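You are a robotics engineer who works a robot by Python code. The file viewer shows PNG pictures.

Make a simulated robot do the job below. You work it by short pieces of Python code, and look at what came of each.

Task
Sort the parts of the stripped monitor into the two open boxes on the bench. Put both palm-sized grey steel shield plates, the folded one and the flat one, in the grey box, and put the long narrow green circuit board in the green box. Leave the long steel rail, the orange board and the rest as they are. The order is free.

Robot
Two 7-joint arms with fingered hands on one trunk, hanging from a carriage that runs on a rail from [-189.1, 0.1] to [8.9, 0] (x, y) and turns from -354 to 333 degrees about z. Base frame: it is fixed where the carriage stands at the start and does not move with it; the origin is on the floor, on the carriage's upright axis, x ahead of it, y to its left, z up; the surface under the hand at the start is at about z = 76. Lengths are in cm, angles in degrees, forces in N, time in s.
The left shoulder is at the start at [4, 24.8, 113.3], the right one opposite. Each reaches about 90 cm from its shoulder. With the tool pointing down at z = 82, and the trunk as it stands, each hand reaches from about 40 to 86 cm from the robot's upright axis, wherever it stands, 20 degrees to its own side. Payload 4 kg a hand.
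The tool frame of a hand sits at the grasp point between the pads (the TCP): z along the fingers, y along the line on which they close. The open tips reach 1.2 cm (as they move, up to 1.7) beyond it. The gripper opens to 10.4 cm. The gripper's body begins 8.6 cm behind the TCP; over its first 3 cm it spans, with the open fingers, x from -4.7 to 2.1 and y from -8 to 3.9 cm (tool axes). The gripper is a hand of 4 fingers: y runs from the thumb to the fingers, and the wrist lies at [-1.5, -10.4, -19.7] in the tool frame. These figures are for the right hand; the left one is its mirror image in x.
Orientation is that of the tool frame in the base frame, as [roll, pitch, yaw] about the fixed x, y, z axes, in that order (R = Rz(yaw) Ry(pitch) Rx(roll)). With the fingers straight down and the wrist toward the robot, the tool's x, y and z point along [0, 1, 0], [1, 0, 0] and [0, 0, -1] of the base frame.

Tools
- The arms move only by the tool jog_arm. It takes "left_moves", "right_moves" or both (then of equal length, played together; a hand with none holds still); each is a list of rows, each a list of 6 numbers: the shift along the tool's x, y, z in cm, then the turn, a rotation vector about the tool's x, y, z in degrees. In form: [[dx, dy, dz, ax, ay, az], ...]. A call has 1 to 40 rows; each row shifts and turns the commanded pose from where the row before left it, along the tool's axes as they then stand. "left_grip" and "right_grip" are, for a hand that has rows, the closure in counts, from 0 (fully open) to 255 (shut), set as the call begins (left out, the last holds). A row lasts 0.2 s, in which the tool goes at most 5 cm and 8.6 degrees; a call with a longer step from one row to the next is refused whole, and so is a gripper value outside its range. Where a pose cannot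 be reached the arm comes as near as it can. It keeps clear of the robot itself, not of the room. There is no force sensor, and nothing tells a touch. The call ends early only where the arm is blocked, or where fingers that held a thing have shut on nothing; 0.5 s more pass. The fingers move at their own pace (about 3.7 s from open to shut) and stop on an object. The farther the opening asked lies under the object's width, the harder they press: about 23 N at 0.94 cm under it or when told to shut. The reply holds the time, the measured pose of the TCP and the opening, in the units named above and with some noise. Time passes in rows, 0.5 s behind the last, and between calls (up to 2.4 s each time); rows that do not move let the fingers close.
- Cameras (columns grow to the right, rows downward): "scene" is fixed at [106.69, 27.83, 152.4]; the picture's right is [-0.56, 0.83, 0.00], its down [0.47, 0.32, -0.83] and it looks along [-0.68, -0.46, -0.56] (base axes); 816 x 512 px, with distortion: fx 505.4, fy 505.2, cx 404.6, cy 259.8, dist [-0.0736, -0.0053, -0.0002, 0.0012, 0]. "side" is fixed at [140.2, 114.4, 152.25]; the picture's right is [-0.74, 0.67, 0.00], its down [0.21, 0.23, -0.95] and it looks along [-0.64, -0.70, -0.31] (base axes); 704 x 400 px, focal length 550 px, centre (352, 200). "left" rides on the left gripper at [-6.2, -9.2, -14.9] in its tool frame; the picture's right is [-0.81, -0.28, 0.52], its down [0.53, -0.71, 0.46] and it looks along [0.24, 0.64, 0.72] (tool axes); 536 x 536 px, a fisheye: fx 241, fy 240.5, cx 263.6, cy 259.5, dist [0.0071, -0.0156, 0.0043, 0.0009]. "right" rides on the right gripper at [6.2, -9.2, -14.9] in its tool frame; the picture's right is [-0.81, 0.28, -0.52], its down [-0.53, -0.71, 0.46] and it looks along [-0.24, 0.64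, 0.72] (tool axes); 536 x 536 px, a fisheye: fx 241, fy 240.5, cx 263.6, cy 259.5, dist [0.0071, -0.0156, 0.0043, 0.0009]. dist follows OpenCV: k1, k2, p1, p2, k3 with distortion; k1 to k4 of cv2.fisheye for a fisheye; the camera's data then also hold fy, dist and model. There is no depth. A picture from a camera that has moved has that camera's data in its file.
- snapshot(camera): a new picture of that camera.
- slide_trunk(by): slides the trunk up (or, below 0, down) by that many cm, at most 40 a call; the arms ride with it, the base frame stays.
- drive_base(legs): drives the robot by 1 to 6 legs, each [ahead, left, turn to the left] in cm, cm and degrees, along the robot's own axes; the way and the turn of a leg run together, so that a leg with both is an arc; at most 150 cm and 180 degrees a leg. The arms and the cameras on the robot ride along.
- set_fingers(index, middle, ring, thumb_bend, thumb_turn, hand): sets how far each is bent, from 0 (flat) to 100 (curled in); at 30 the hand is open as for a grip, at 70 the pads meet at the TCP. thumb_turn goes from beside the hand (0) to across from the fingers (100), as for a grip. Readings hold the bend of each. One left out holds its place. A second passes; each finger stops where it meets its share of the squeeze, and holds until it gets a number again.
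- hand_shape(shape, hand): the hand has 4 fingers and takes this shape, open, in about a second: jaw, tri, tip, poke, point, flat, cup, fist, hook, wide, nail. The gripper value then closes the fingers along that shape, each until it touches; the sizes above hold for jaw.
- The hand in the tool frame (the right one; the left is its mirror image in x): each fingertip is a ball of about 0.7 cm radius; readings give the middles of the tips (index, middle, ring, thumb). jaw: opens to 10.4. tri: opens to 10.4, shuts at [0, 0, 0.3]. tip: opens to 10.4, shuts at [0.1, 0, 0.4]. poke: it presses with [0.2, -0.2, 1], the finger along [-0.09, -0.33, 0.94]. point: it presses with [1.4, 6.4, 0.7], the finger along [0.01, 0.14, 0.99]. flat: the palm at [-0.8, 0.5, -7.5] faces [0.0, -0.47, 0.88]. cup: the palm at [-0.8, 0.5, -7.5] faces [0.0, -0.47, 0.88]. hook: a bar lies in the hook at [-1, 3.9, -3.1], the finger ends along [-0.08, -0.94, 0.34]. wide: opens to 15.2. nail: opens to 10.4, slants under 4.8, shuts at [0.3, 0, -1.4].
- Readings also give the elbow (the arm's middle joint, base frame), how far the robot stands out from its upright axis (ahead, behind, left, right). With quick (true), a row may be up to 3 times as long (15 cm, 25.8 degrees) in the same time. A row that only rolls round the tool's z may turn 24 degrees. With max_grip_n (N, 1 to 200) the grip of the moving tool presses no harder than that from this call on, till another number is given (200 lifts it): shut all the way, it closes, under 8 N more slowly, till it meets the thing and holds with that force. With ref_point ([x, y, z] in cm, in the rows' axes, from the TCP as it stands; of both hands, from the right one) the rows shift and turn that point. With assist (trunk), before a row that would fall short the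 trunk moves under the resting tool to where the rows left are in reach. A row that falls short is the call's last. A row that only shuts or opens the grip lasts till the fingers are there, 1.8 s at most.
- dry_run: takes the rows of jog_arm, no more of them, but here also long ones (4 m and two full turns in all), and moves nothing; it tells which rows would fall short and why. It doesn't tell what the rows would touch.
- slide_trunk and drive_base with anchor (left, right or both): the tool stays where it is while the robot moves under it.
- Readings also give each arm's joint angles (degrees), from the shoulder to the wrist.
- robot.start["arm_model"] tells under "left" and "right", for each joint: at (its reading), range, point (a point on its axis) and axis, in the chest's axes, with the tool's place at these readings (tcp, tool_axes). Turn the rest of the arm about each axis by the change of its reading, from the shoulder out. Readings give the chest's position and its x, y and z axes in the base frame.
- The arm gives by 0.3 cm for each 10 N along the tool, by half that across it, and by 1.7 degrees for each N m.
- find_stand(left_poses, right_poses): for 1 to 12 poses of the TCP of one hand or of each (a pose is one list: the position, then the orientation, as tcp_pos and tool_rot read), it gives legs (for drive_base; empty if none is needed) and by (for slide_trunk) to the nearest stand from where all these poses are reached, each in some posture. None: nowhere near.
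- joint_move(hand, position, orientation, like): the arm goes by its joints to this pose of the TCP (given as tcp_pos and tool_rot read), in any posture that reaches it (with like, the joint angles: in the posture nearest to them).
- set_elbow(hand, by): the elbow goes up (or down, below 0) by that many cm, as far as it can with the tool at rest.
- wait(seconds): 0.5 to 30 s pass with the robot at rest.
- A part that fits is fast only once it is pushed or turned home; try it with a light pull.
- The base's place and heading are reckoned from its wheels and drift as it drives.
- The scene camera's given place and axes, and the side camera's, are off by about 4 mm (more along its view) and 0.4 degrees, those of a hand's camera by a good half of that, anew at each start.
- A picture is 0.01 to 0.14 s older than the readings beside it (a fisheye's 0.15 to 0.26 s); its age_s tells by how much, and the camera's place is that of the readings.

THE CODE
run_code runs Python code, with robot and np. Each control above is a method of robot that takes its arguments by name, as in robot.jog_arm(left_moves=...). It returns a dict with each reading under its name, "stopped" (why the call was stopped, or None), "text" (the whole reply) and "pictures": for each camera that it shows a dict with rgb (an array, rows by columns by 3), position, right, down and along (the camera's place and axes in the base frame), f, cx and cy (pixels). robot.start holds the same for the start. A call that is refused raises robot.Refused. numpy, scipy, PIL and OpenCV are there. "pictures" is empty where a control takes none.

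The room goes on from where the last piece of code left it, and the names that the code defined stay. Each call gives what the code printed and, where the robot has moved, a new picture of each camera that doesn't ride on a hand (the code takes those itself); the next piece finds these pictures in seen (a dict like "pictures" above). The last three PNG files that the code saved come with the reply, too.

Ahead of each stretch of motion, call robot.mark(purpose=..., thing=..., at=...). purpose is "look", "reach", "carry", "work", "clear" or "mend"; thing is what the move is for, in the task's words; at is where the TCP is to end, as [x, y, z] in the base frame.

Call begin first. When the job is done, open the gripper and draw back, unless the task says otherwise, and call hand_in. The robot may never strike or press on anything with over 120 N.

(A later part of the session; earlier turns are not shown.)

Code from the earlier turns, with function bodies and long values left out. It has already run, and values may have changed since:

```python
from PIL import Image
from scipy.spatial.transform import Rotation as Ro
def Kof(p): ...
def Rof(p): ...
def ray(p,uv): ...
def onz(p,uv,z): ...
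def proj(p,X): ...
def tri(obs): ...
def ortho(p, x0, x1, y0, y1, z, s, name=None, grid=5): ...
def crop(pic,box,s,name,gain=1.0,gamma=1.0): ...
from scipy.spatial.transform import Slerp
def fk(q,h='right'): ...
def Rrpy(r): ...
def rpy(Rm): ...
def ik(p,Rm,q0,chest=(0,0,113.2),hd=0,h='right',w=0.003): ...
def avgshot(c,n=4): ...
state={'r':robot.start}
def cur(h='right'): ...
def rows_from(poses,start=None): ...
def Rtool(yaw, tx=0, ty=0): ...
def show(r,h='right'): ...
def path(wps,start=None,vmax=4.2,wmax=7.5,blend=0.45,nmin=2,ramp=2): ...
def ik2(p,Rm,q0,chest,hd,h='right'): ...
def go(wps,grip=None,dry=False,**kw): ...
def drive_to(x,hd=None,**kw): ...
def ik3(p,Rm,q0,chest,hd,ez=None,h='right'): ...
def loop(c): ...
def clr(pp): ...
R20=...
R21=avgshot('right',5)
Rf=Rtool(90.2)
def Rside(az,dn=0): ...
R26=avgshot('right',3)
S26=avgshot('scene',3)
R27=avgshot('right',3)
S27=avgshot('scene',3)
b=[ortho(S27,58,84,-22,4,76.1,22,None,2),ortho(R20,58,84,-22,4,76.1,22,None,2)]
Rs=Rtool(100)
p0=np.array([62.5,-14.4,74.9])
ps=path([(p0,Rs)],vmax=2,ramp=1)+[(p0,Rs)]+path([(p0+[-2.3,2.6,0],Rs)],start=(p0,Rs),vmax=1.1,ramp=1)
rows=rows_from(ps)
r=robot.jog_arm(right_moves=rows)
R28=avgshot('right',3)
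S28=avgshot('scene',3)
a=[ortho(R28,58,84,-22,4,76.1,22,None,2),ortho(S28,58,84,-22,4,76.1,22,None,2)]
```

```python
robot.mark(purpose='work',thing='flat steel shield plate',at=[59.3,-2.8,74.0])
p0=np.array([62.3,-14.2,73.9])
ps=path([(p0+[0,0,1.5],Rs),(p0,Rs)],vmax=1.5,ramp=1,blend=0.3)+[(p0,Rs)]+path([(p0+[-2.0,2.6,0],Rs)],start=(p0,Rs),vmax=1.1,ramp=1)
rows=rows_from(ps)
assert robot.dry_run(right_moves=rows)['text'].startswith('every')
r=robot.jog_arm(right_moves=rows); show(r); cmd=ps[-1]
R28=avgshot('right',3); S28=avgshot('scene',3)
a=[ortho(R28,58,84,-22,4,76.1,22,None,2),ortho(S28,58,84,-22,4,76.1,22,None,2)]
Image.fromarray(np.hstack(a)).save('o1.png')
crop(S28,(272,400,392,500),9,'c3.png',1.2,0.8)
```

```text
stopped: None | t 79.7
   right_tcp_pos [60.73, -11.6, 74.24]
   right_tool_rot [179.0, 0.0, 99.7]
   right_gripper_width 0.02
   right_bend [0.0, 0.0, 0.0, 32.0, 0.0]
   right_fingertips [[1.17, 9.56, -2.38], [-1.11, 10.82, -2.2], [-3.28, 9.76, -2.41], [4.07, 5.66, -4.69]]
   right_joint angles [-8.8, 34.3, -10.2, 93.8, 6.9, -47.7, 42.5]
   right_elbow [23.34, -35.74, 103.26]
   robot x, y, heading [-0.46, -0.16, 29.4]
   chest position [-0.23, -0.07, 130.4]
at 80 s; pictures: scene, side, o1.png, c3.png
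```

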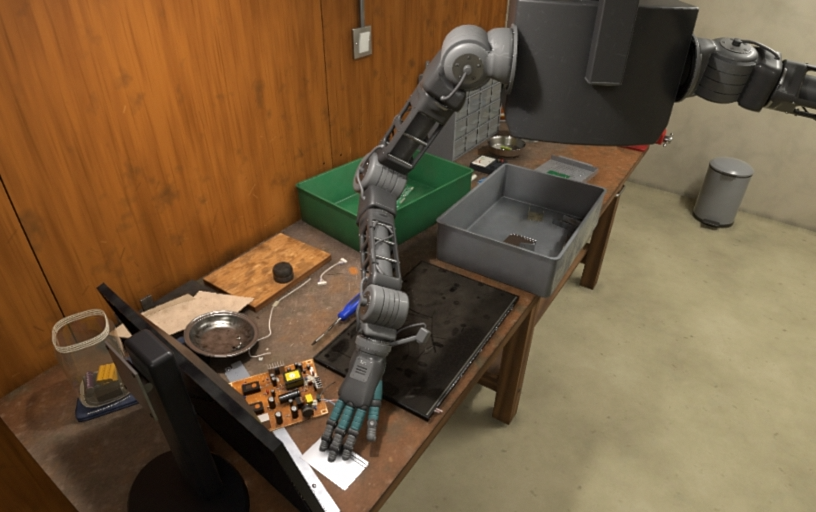

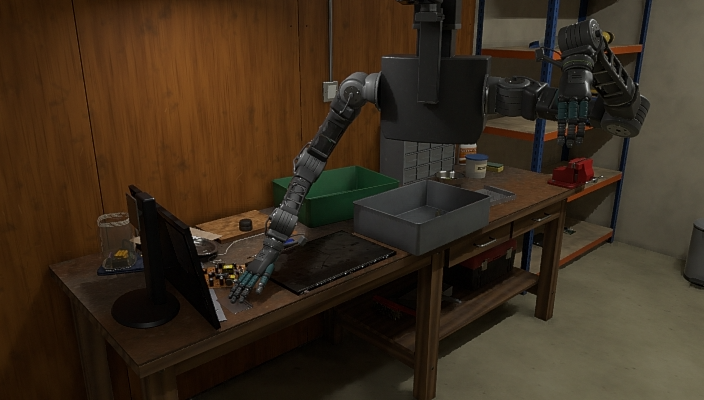

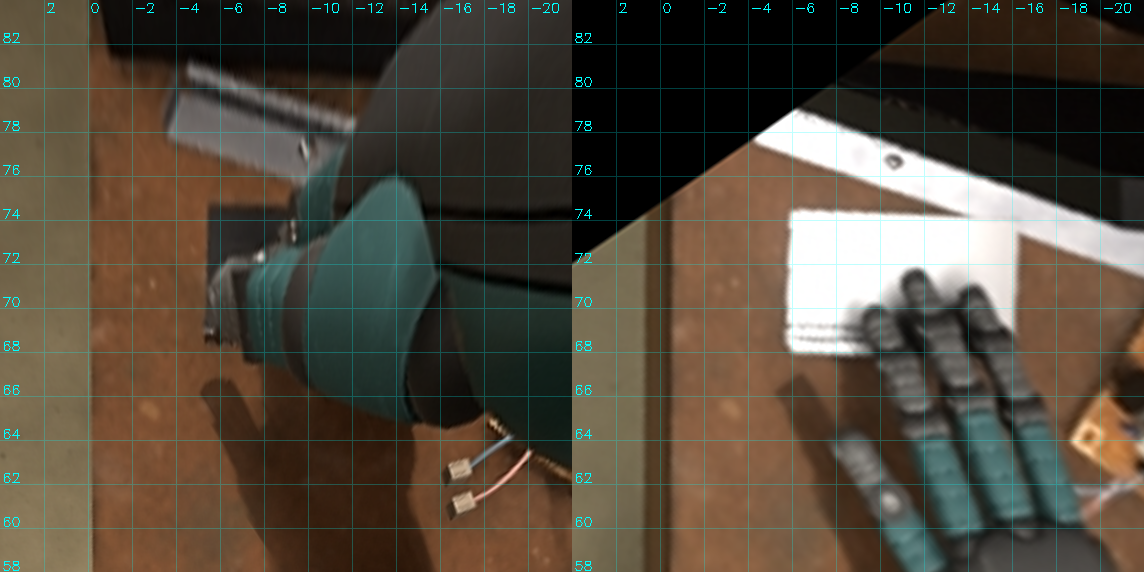

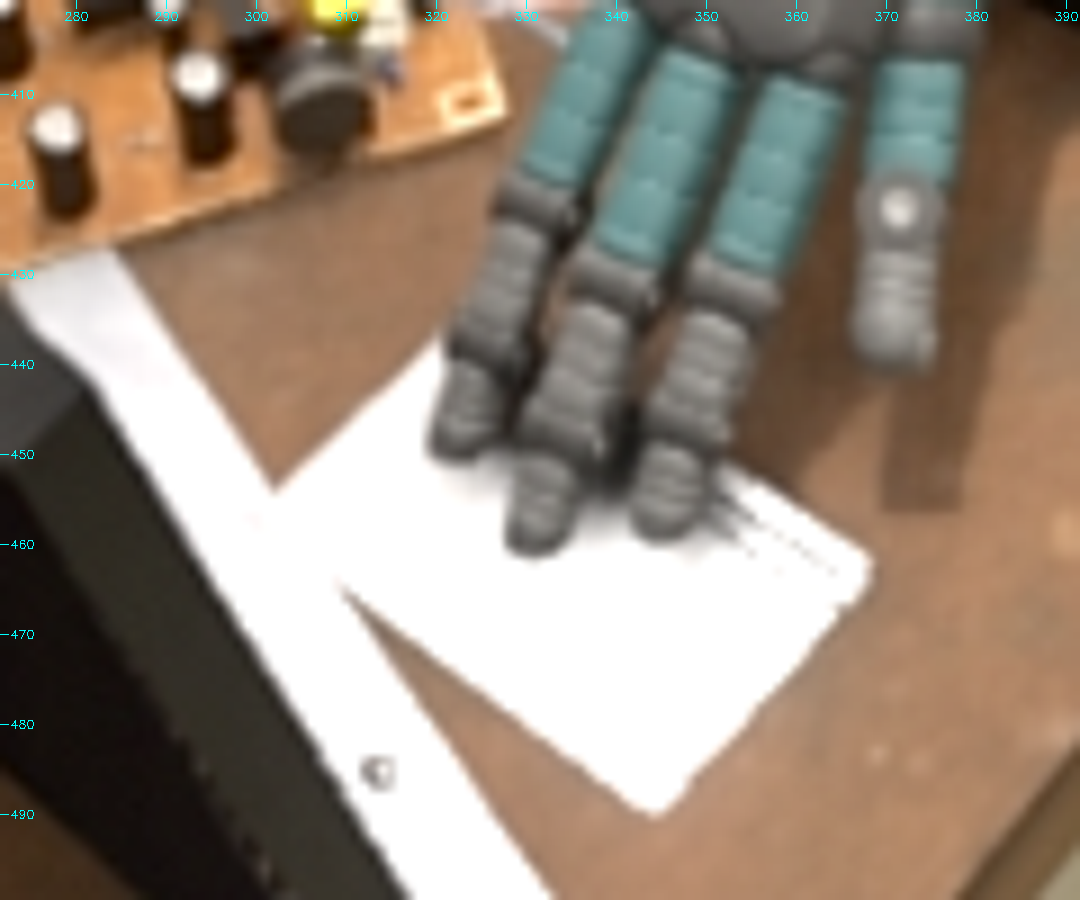

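```python
p1=cmd[0]+[-7.5,9.0,0]
robot.mark(purpose='work',thing='flat steel shield plate',at=p1.tolist())
r=go([(p1,Rs)],start=cmd,vmax=1.8,ramp=1); cmd=(p1,Rs)
R29=avgshot('right',3); S29=avgshot('scene',4); D29=avgshot('side',3)
a=[ortho(R29,52,78,-16,10,76.1,22,None,2),ortho(S29,52,78,-16,10,76.1,22,None,2)]
Image.fromarray(np.hstack(a)).save('o1.png')
crop(S29,(350,380,490,500),8,'c3.png',1.2,0.8)
crop(D29,(230,250,370,360),8,'c2.png',2,0.7)
```

```text
8 rows
stopped: None | t 82.1
   right_tcp_pos [53.18, -2.6, 74.45]
   right_tool_rot [178.7, 0.0, 99.5]
   right_gripper_width 0.02
   right_bend [0.0, 1.0, 0.0, 32.0, 0.0]
   right_fingertips [[1.17, 9.56, -2.38], [-0.91, 10.49, -1.85], [-3.28, 9.76, -2.41], [4.07, 5.66, -4.69]]
   right_joint angles [-10.4, 23.7, -16.6, 101.7, -9.2, -56.6, 49.9]
   right_elbow [19.14, -31.5, 100.09]
   robot x, y, heading [-0.46, -0.16, 29.4]
   chest position [-0.02, 0.05, 130.37]
at 82 s; pictures: scene, side, o1.png, c3.png, c2.png
```

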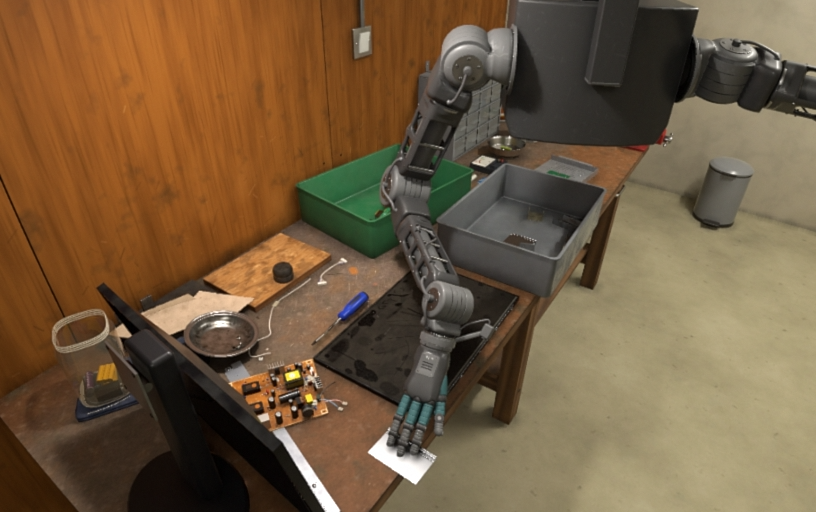

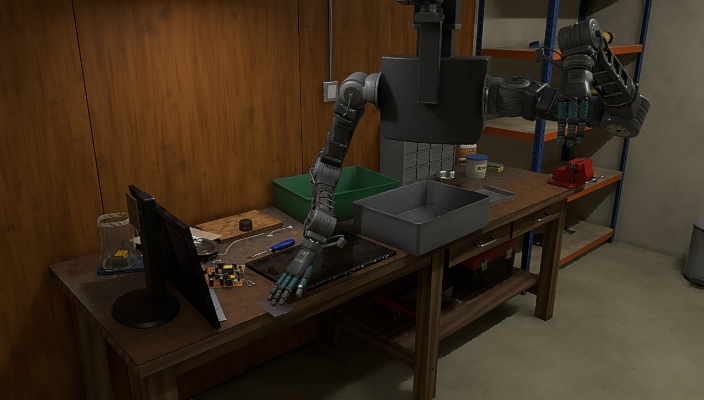

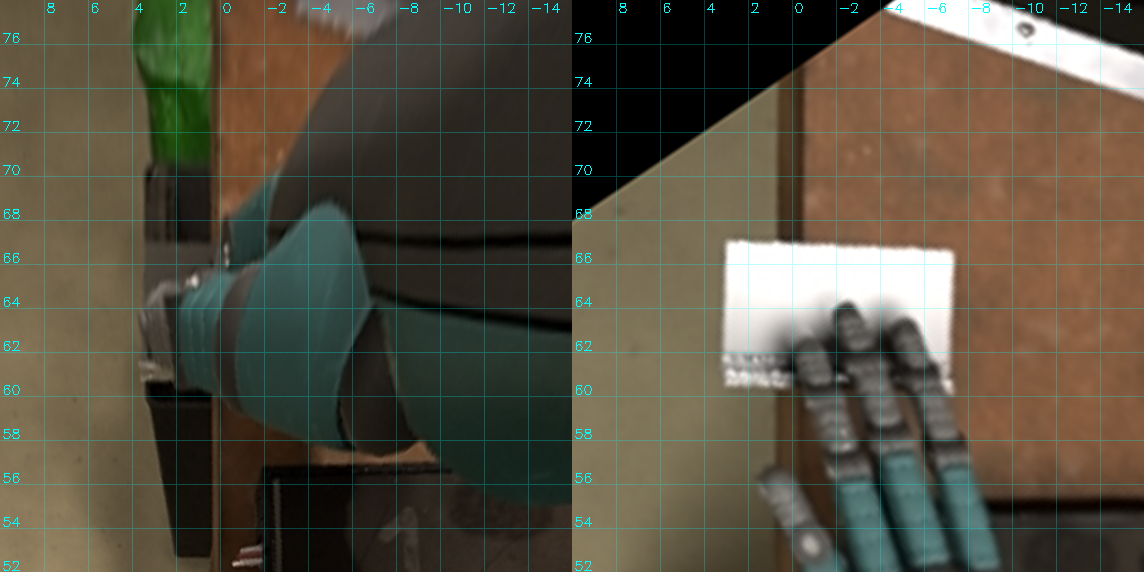

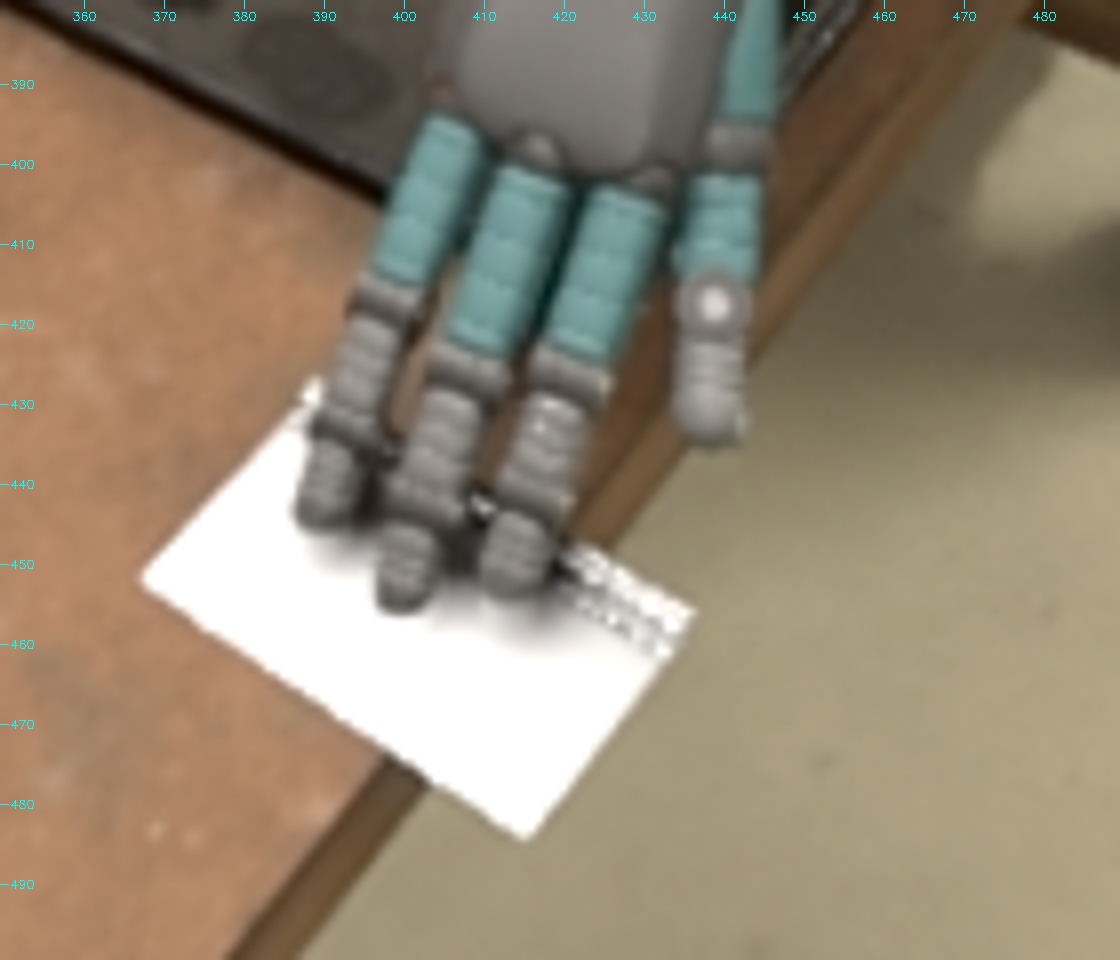

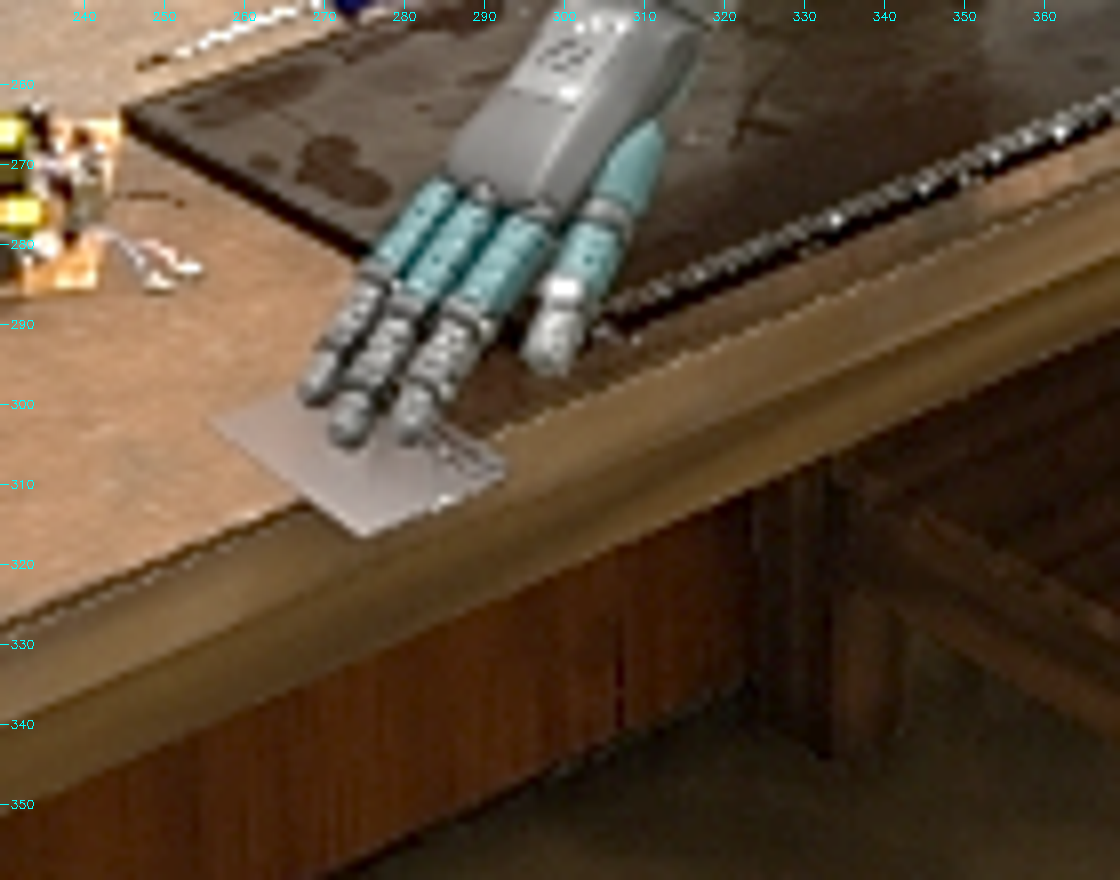

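```python
def sdbox(X,lo,hi):
    d=np.maximum(np.array(lo)-X,X-np.array(hi)); return np.linalg.norm(np.maximum(d,0),axis=1)+np.minimum(d.max(1),0)
def clear(p,Rm,pts):
    X=np.array(pts)@Rm.T+p
    return np.min([sdbox(X,(-100,-75,64),(100,0,76)),sdbox(X,(60.7,-7,76),(67.3,3.6,76.4)),sdbox(X,(13,-30,76),(56.5,-1.5,77.4)),sdbox(X,(79,-46,76),(88,-0.5,106))],0)
hp=state['r']['right_fingertips']+[[6.2,-9.2,-14.9],[-1.5,-10.4,-19.7],[-4.7,2,-8],[2.4,3,-8]]
for az in [-40,-48,-55]:
    Rq=Rside(az); Q=np.array([63.7,2.2,76.1]); Qpre=Q-Rq[:,2]*6+[0,2.5,0]
    w=[((53.4,-2,80.5),Rtool(103)),((57,7,83),Slerp([0,1],Ro.from_matrix([Rs,Rq]))(0.45).as_matrix()),(Qpre,Rq)]
    print(az); ps=go(w+[(Q,Rq),(Q+[0,0,4],Rq)],dry=True,wmax=8.3)
    if az==-48:
        for p,Rm in go(w,dry=True,wmax=8.3): print(p,clear(p,Rm,hp))
```

```text
-40
23 every row is in reach
right fingertips at the last pose, as now bent (base frame): [[60.6, 2.9, 69.7], [62.3, 4.2, 68.8], [63.5, 6.3, 69.4], [57.1, 2.1, 73.7]]
-48
22 right hand would fall short: row 18, 19 (row 18: the arm is stretched; short by 0.9 cm and 7.0 degrees; another posture of the arm reaches the last pose; with assist the robot looks for a place from which the rows are in reach)
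right fingertips at the last pose, as now bent (base frame): [[60.7, 3.3, 69.7], [62.6, 4.3, 68.8], [64.0, 6.3, 69.4], [57.1, 3.0, 73.7]]
20 right hand would fall short: row 17, 18, 19, 20 (row 17: the arm is stretched; short by 0.4 cm and 3.0 degrees; the last pose is in reach with the trunk moved by -15.0 cm; with assist the robot looks for a place from which the rows are in reach)
right fingertips at the last pose, as now bent (base frame): [[56.6, 10.2, 65.8], [58.4, 11.2, 64.9], [59.9, 13.2, 65.5], [53.0, 9.9, 69.8]]
[53.23 -2.46 75.83] [ 1.97  1.46  2.01  5.01 13.61 17.94  6.46  6.75]
[53.36 -2.11 78.53] [ 4.54  4.02  4.6   7.32 16.35 20.8   9.17  9.44]
[53.85 -0.87 80.26] [ 5.57  5.18  6.    8.39 18.4  23.17 11.16 11.41]
[54.34  0.35 81.  ] [ 5.86  5.28  6.32  8.92 19.54 24.41 12.14 12.48]
[54.82  1.55 81.47] [ 6.47  5.54  6.27  9.49 20.47 25.39 12.99 12.72]
[55.31  2.77 81.83] [ 7.38  6.33  6.47 10.19 21.35 26.38 13.64 13.11]
[55.77  3.89 82.09] [ 8.37  7.35  7.14 10.9  22.14 27.33 13.78 13.6 ]
[56.21  4.87 82.17] [ 9.23  8.32  7.94 11.47 22.72 28.15 13.99 14.01]
[56.61  5.7  82.1 ] [ 9.92  9.17  8.72 11.87 23.09 28.79 14.2  14.3 ]
[56.99  6.39 81.87] [10.45  9.89  9.46 12.13 23.25 29.27 14.37 14.48]
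[57.34  6.96 81.51] [10.81 10.46 10.11 12.24 23.2  29.14 14.5  14.53]
[57.67  7.42 81.03] [11.03 10.89 10.69 12.25 22.89 28.92 14.56 14.47]
[57.98  7.76 80.44] [11.18 11.23 11.15 12.17 22.44 28.62 14.56 14.33]
[58.27  8.02 79.74] [11.31 11.52 11.56 11.99 21.83 28.25 14.52 14.12]
[58.55  8.25 79.02] [11.44 11.8  11.98 11.81 21.18 27.89 14.51 13.92]
[58.84  8.48 78.27] [11.6  12.1  12.41 11.64 20.51 27.58 14.58 13.74]
[59.12  8.71 77.55] [11.76 12.39 12.83 11.47 19.86 27.31 14.72 13.55]
[59.4   8.93 76.82] [11.08 11.98 13.22 10.83 19.22 27.09 14.88 13.35]
[59.59  9.08 76.34] [10.46 11.43 13.36 10.22 18.79 26.95 14.99 13.22]
[59.69  9.16 76.1 ] [10.14 11.14 13.14  9.92 18.58 26.88 15.05 13.15]
-55
22 right hand would fall short: row 16, 17, 18, 19 (row 16: the arm is stretched; short by 0.7 cm and 6.0 degrees; another posture of the arm reaches the last pose; with assist the robot looks for a place from which the rows are in reach)
right fingertips at the last pose, as now bent (base frame): [[60.8, 3.5, 69.7], [62.8, 4.3, 68.8], [64.5, 6.1, 69.4], [57.2, 3.7, 73.7]]
at 82 s; pictures: scene, side
```

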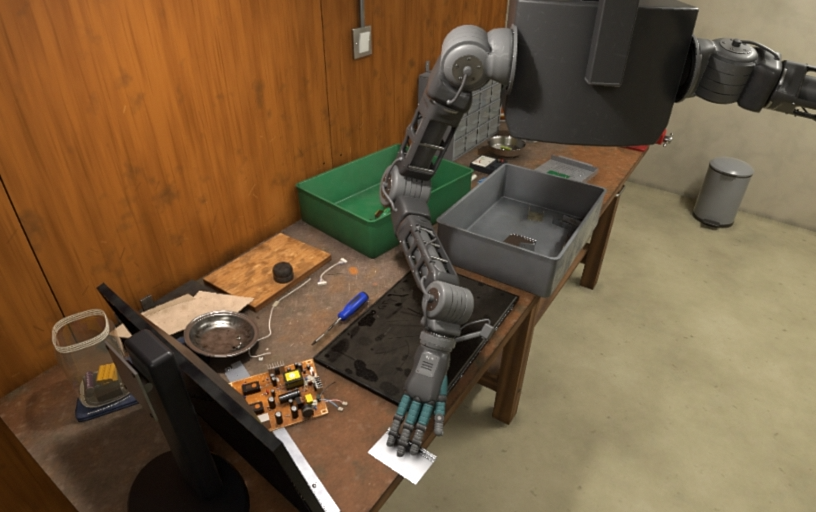

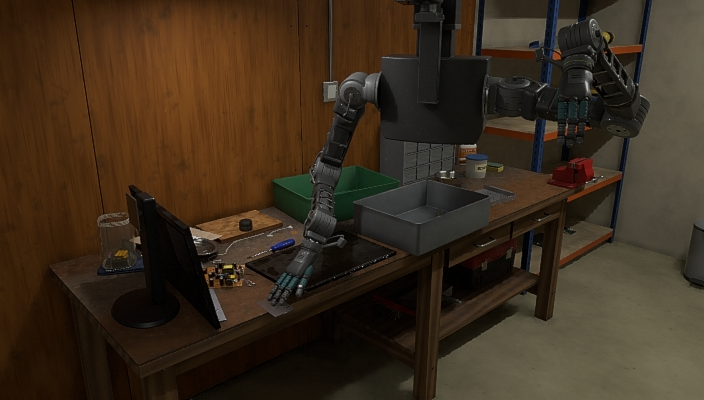

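```python
Rq=Rside(-36); Q=np.array([63.7,2.2,76.1]); Qpre=Q-Rq[:,2]*6+[0,1.0,0]
robot.mark(purpose='reach',thing='flat steel shield plate',at=Q.tolist())
w=[((53.3,-2.2,79),Rtool(102)),((56.5,5,81),Slerp([0,1],Ro.from_matrix([Rs,Rq]))(0.45).as_matrix()),(Qpre,Rq)]
ps=go(w+[(Q,Rq)],dry=True,wmax=8.3)
c=np.array([clear(p,Rm,hp) for p,Rm in path(w,wmax=8.3)]); print(c.min(1))
assert c[1:].min()>2.5
r=go(w,wmax=8.3)
r=robot.hand_shape(shape='tri',hand='right'); show(r)
R30=avgshot('right',4); S30=avgshot('scene',3); D30=avgshot('side',3)
a=[ortho(R30,54,74,-10,10,76.1,30,None,1),ortho(S30,54,74,-10,10,76.1,30,None,1)]
Image.fromarray(np.hstack(a)).save('o1.png')
crop(R30,(0,0,536,536),2,'c1.png',1.2,0.8)
```

```text
22 every row is in reach
right fingertips at the last pose, as now bent (base frame): [[60.5, 2.7, 65.7], [62.1, 4.1, 64.8], [63.1, 6.4, 65.4], [57.0, 1.7, 69.7]]
[ 1.42  3.41  3.89  3.82  3.93  4.63  5.35  6.11  6.94  7.74  8.46  9.1
  9.63  9.99 10.22  9.99  9.09  8.16  7.17  6.52  6.19]
21 rows
stopped: None | t 86.9
   right_tcp_pos [58.44, 6.77, 75.48]
   right_tool_rot [-91.1, -0.8, -126.0]
   right_gripper_width 0.02
   right_bend [0.0, 0.0, 0.0, 32.0, 0.0]
   right_fingertips [[1.17, 9.56, -2.38], [-1.16, 10.58, -1.94], [-3.28, 9.76, -2.41], [4.07, 5.66, -4.69]]
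   right_joint angles [38.9, 2.4, -74.3, 41.0, -3.0, -85.7, -56.1]
   right_elbow [33.32, -7.69, 105.58]
   robot x, y, heading [-0.46, -0.16, 29.4]
   chest position [-0.07, 0.07, 130.37]
stopped: None | t 87.8
   right_tcp_pos [58.46, 6.73, 75.46]
   right_tool_rot [-91.1, -0.9, -126.0]
   right_gripper_width 9.66
   right_bend [30.0, 29.0, 93.0, 32.0, 89.0]
   right_fingertips [[0.94, 6.04, 0.28], [-0.92, 5.98, 0.39], [-2.51, -0.66, -5.2], [0.93, -5.25, 0.37]]
   right_joint angles [38.9, 2.4, -74.4, 40.9, -3.0, -85.7, -56.1]
   right_elbow [33.24, -7.46, 105.44]
   robot x, y, heading [-0.46, -0.16, 29.4]
   chest position [-0.24, -0.02, 130.26]
at 88 s; pictures: scene, side, o1.png, c1.png
```

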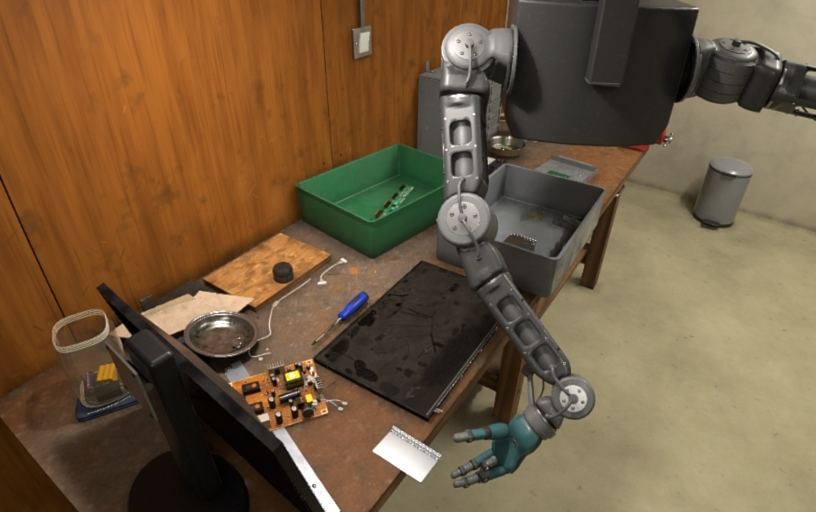

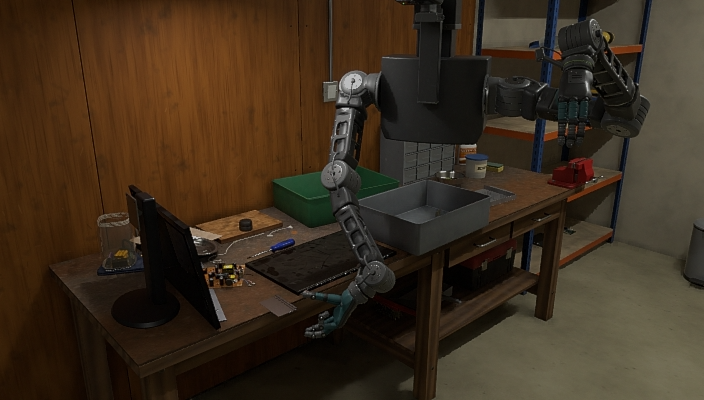

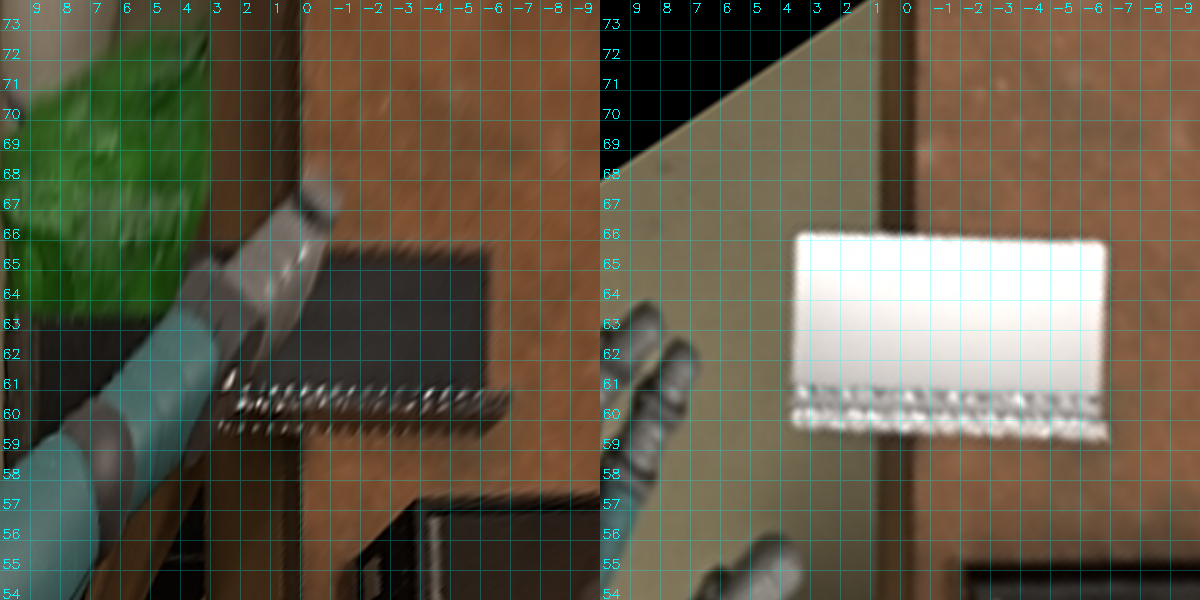

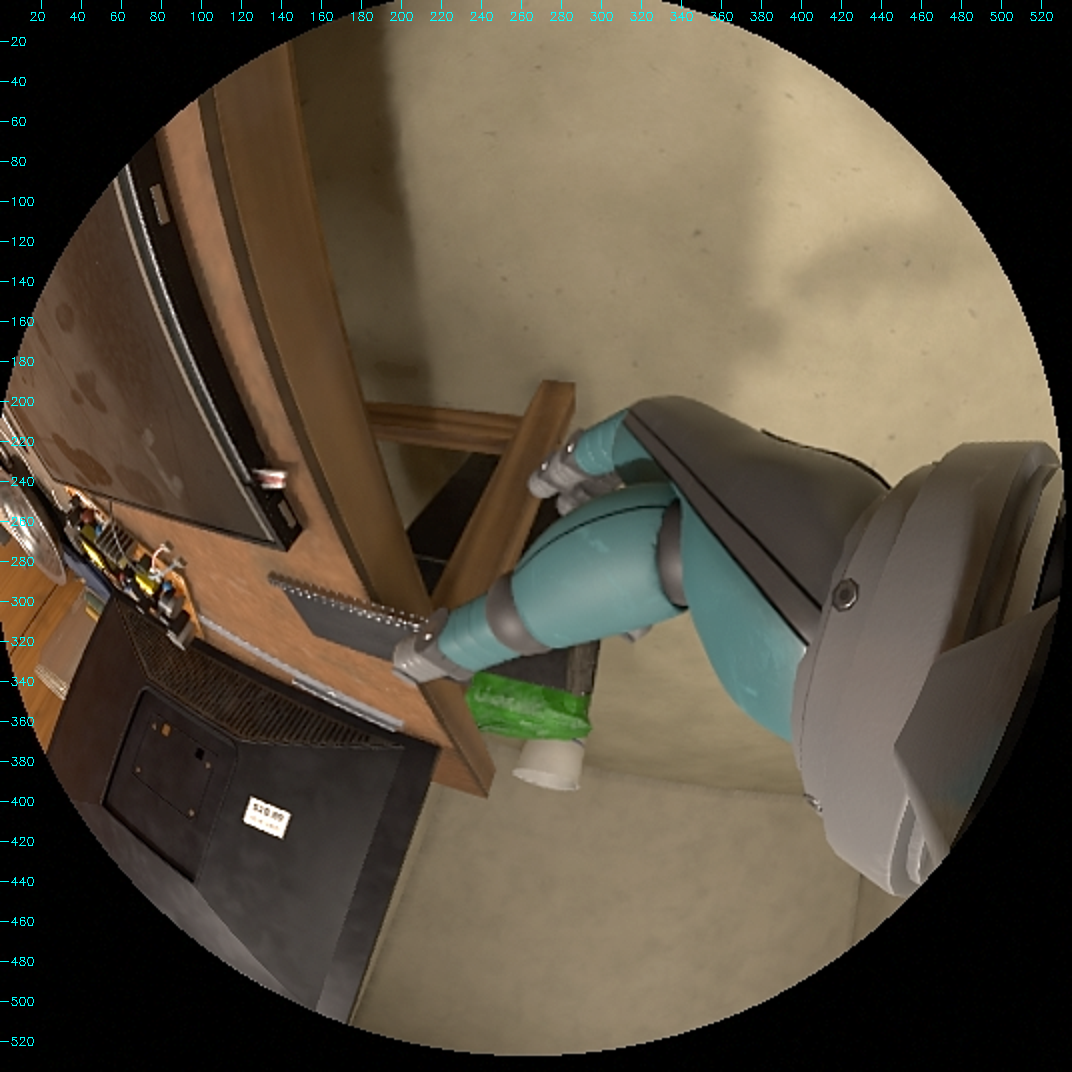

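```python
Q=np.array([63.1,2.35,76.15])
robot.mark(purpose='reach',thing='flat steel shield plate',at=Q.tolist())
r=go([(Q,Rq)],vmax=1.0,ramp=1,grip=175,max_grip_n=20)
R31=avgshot('right',3); S31=avgshot('scene',3); D31=avgshot('side',3)
crop(R31,(140,210,360,400),5,'c1.png',1.5,0.7)
crop(S31,(360,400,500,510),8,'c3.png',1.2,0.8)
crop(D31,(250,270,350,345),10,'c2.png',2,0.7)
```

```text
8 rows
stopped: None | t 90.0
   right_tcp_pos [63.11, 2.37, 76.06]
   right_tool_rot [-90.4, -0.1, -126.1]
   right_gripper_width 3.15
   right_bend [57.0, 57.0, 95.0, 58.0, 100.0]
   right_fingertips [[0.86, 2.35, 0.43], [-0.94, 2.37, 0.37], [-2.46, -0.73, -5.44], [0.03, -2.41, 0.26]]
   right_joint angles [39.3, 10.0, -73.1, 45.6, -2.9, -83.0, -58.0]
   right_elbow [35.17, -11.39, 105.79]
   robot x, y, heading [-0.46, -0.16, 29.4]
   chest position [-0.23, -0.03, 130.26]
at 90 s; pictures: scene, side, c1.png, c3.png, c2.png
```

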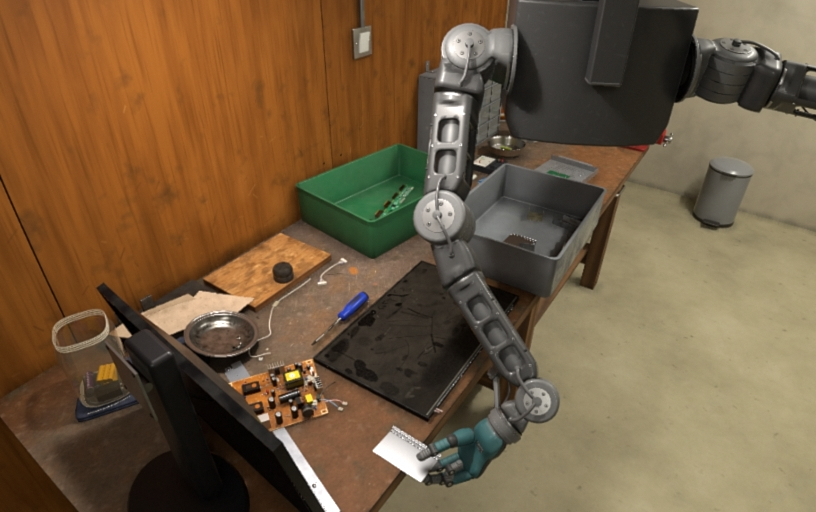

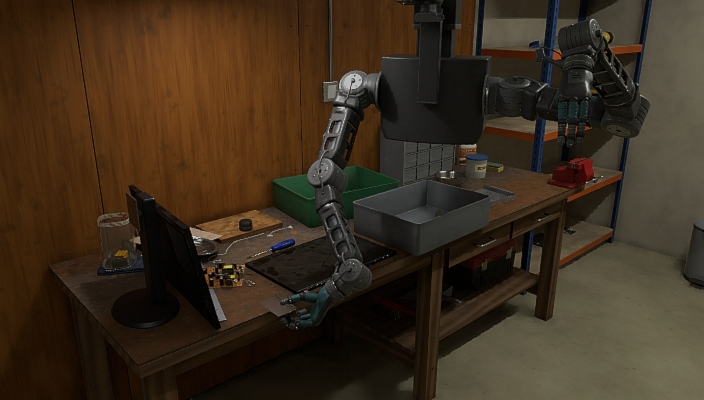

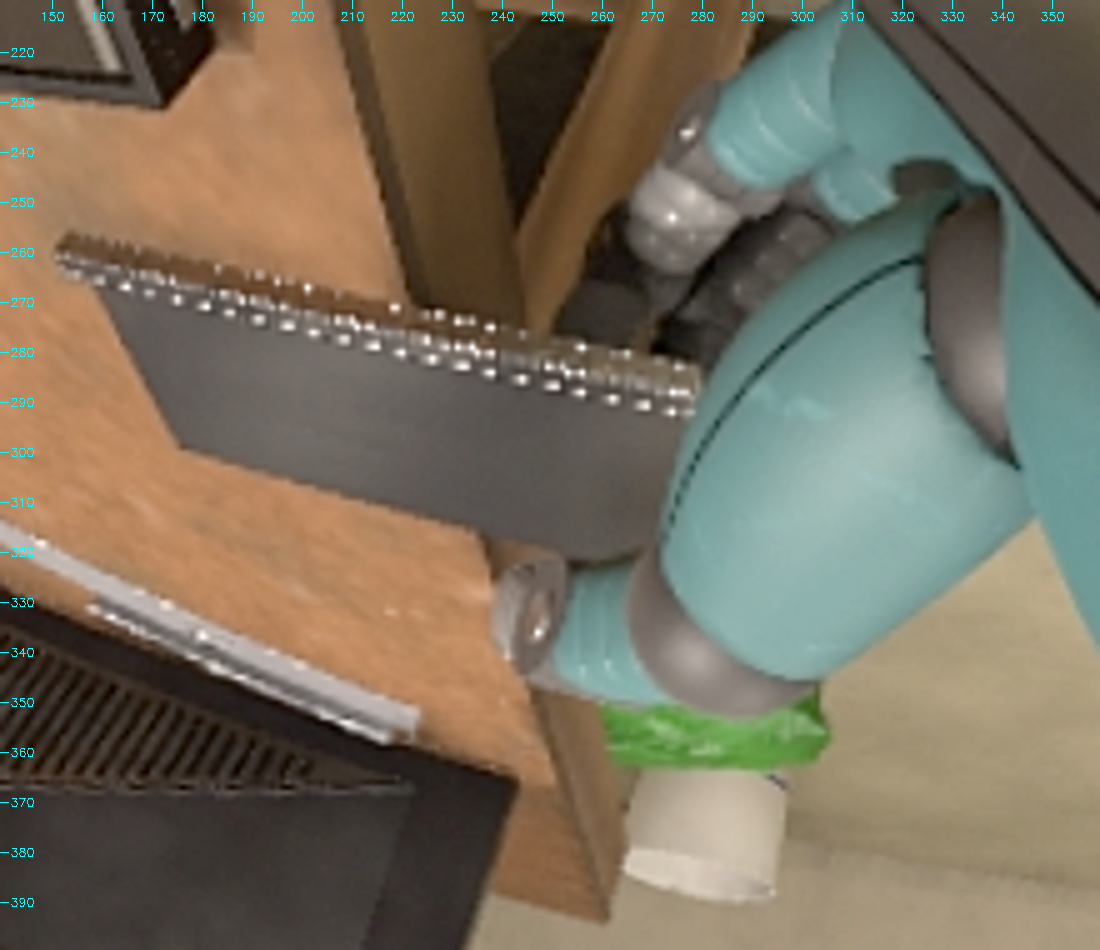

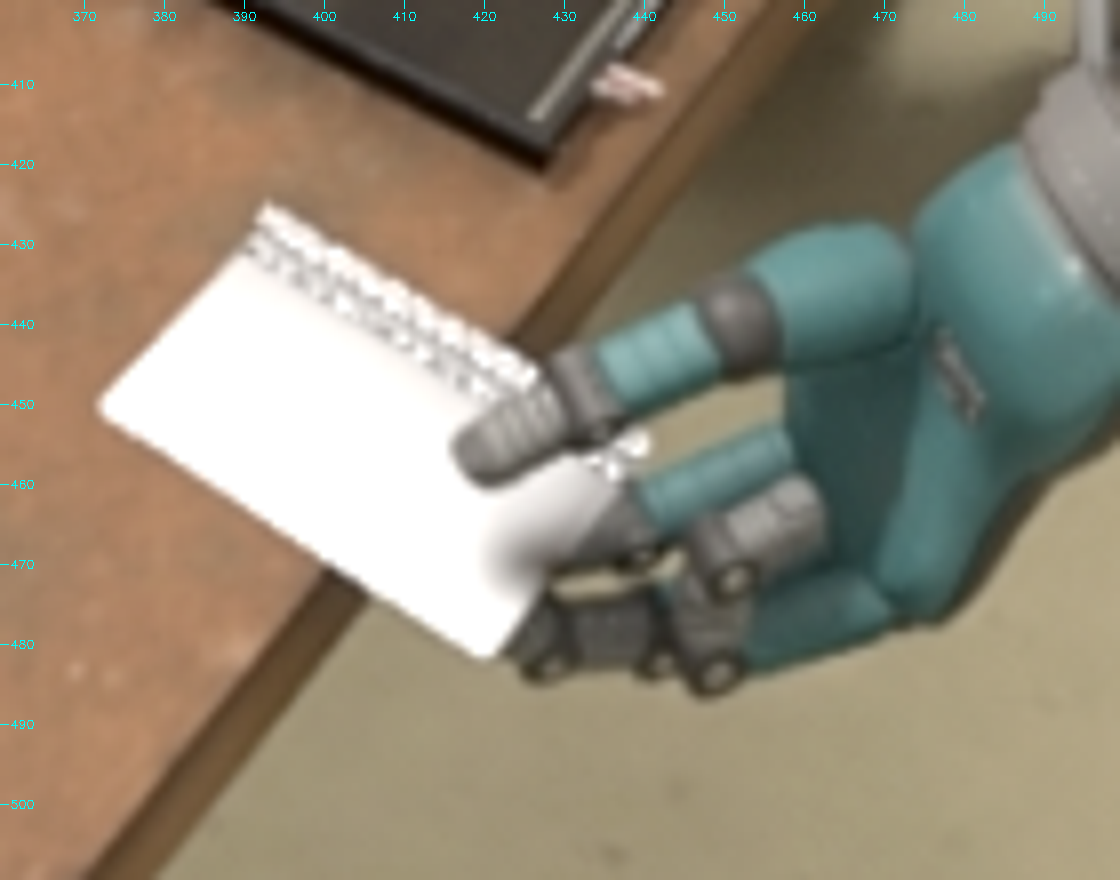

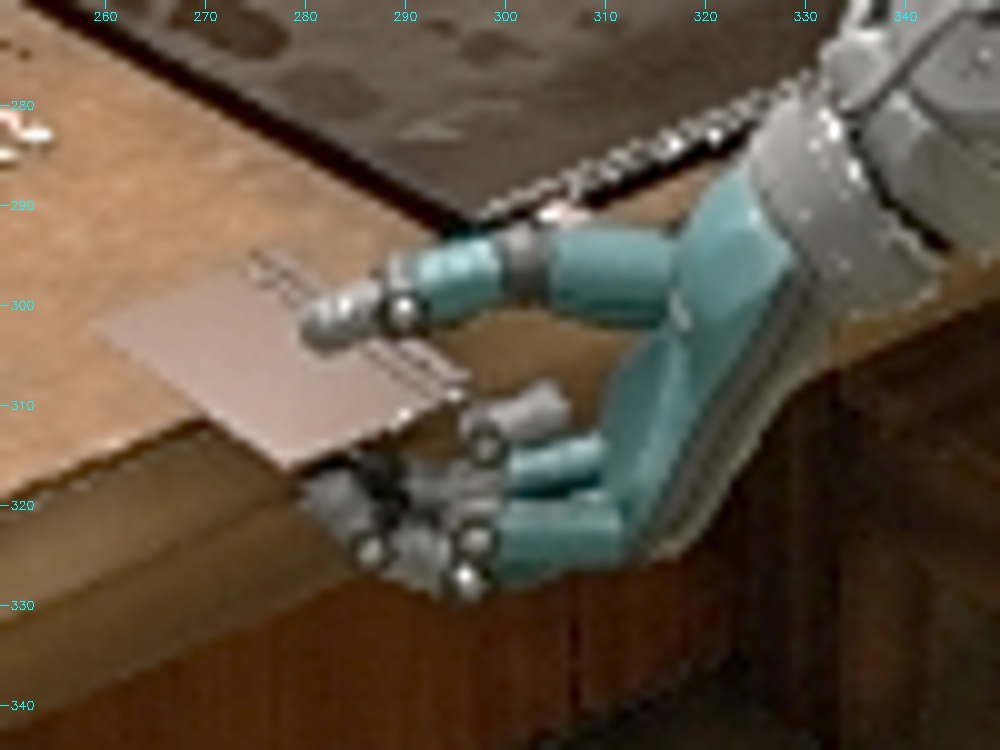

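```python
r=robot.jog_arm(right_moves=[[0]*6],right_grip=255,max_grip_n=20); show(r)
R32=avgshot('right',2); D32=avgshot('side',3)
crop(R32,(140,210,360,400),5,'c1.png',1.5,0.7)
crop(D32,(250,270,350,345),10,'c2.png',2,0.7)
```

```text
stopped: None | t 91.5
   right_tcp_pos [63.08, 2.4, 76.04]
   right_tool_rot [-90.4, -0.1, -125.9]
   right_gripper_width 0.0
   right_bend [70.0, 71.0, 96.0, 71.0, 100.0]
   right_fingertips [[0.83, 0.53, 0.36], [-0.91, 0.5, 0.27], [-2.44, -0.59, -5.84], [-0.11, -0.55, 0.16]]
   right_joint angles [39.3, 10.0, -73.1, 45.6, -2.9, -83.0, -57.9]
   right_elbow [35.17, -11.39, 105.79]
   robot x, y, heading [-0.46, -0.16, 29.4]
   chest position [-0.24, -0.02, 130.26]
at 91 s; pictures: scene, side, c1.png, c2.png
```

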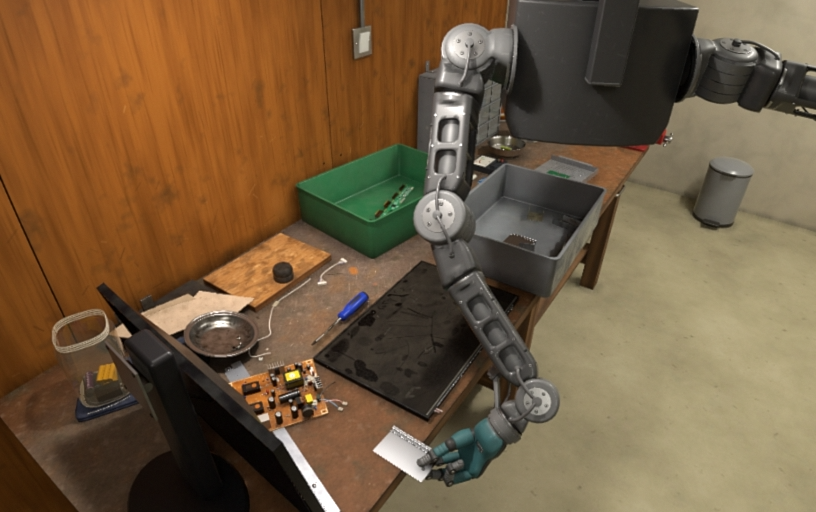

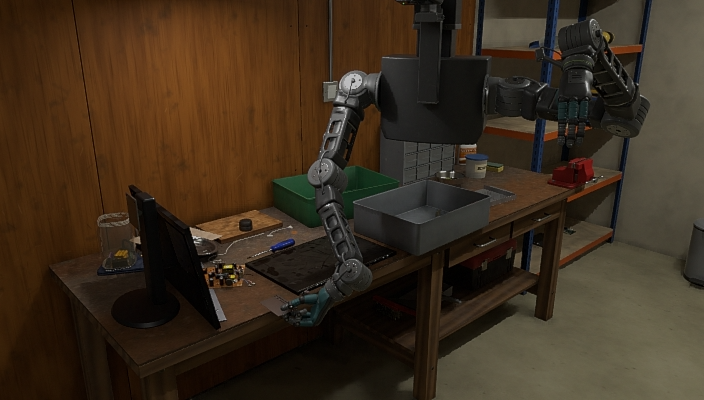

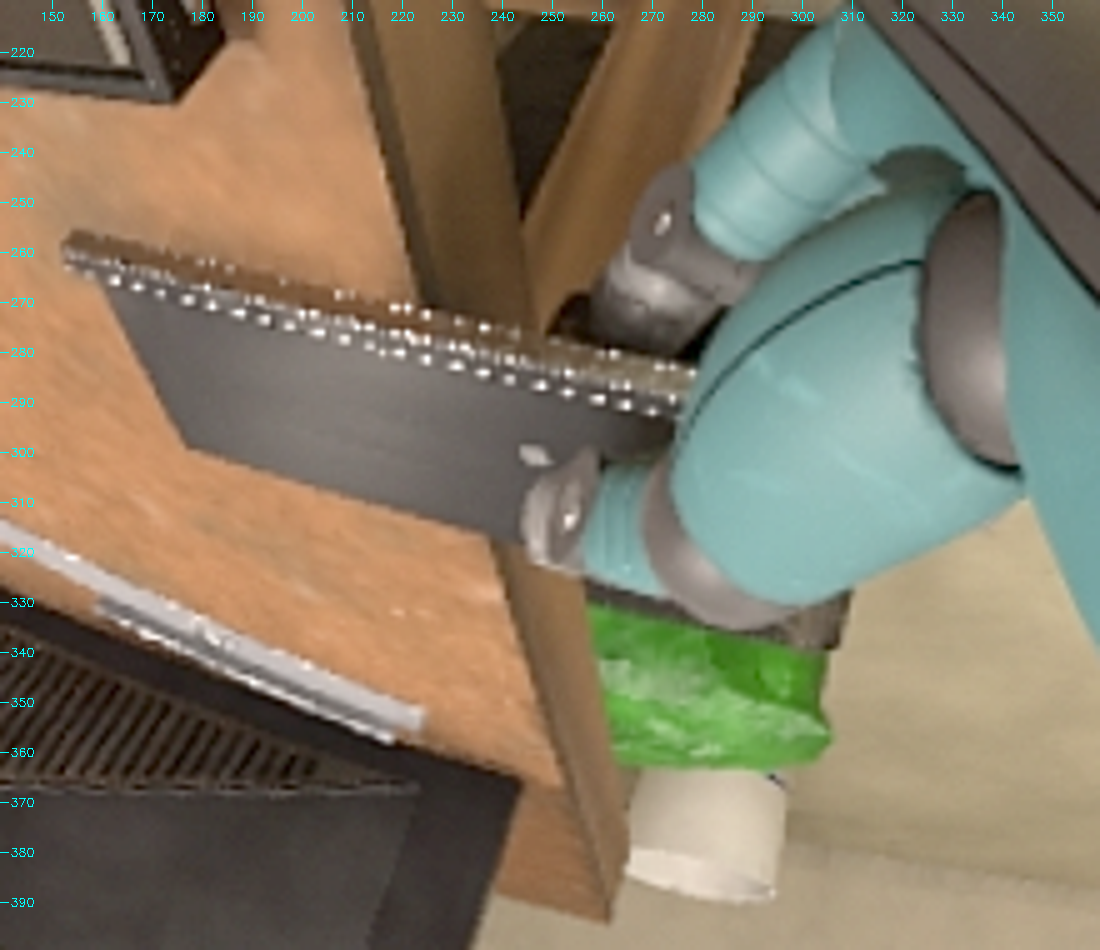

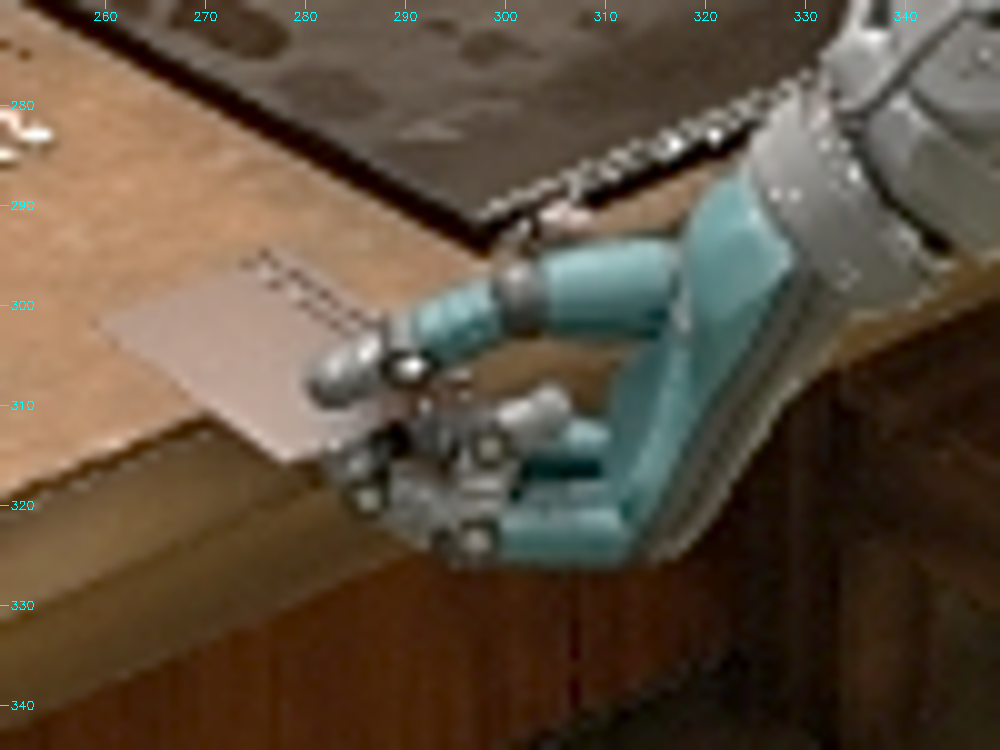

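```python
robot.mark(purpose='carry',thing='flat steel shield plate',at=[-19,-13,82])
r=go([(Q+[0,0,3.2],Rq)],vmax=1.3,ramp=1,max_grip_n=15)
R33=avgshot('right',2); D33=avgshot('side',3); S33=avgshot('scene',3)
crop(R33,(140,210,360,400),5,'c1.png',1.5,0.7)
crop(D33,(250,265,350,340),10,'c2.png',2,0.7)
crop(S33,(360,390,500,500),8,'c3.png',1.2,0.8)
```

```text
4 rows
stopped: None | t 92.8
   right_tcp_pos [63.18, 2.54, 79.33]
   right_tool_rot [-89.9, -0.2, -125.9]
   right_gripper_width 0.0
   right_bend [70.0, 71.0, 100.0, 71.0, 100.0]
   right_fingertips [[0.91, 0.41, 0.48], [-0.91, 0.5, 0.27], [-2.45, -0.56, -6.59], [-0.11, -0.55, 0.16]]
   right_joint angles [40.6, 14.8, -74.4, 55.7, -0.5, -89.1, -59.1]
   right_elbow [37.28, -13.95, 106.62]
   robot x, y, heading [-0.46, -0.16, 29.4]
   chest position [-0.24, -0.01, 130.21]
at 93 s; pictures: scene, side, c1.png, c2.png, c3.png
```

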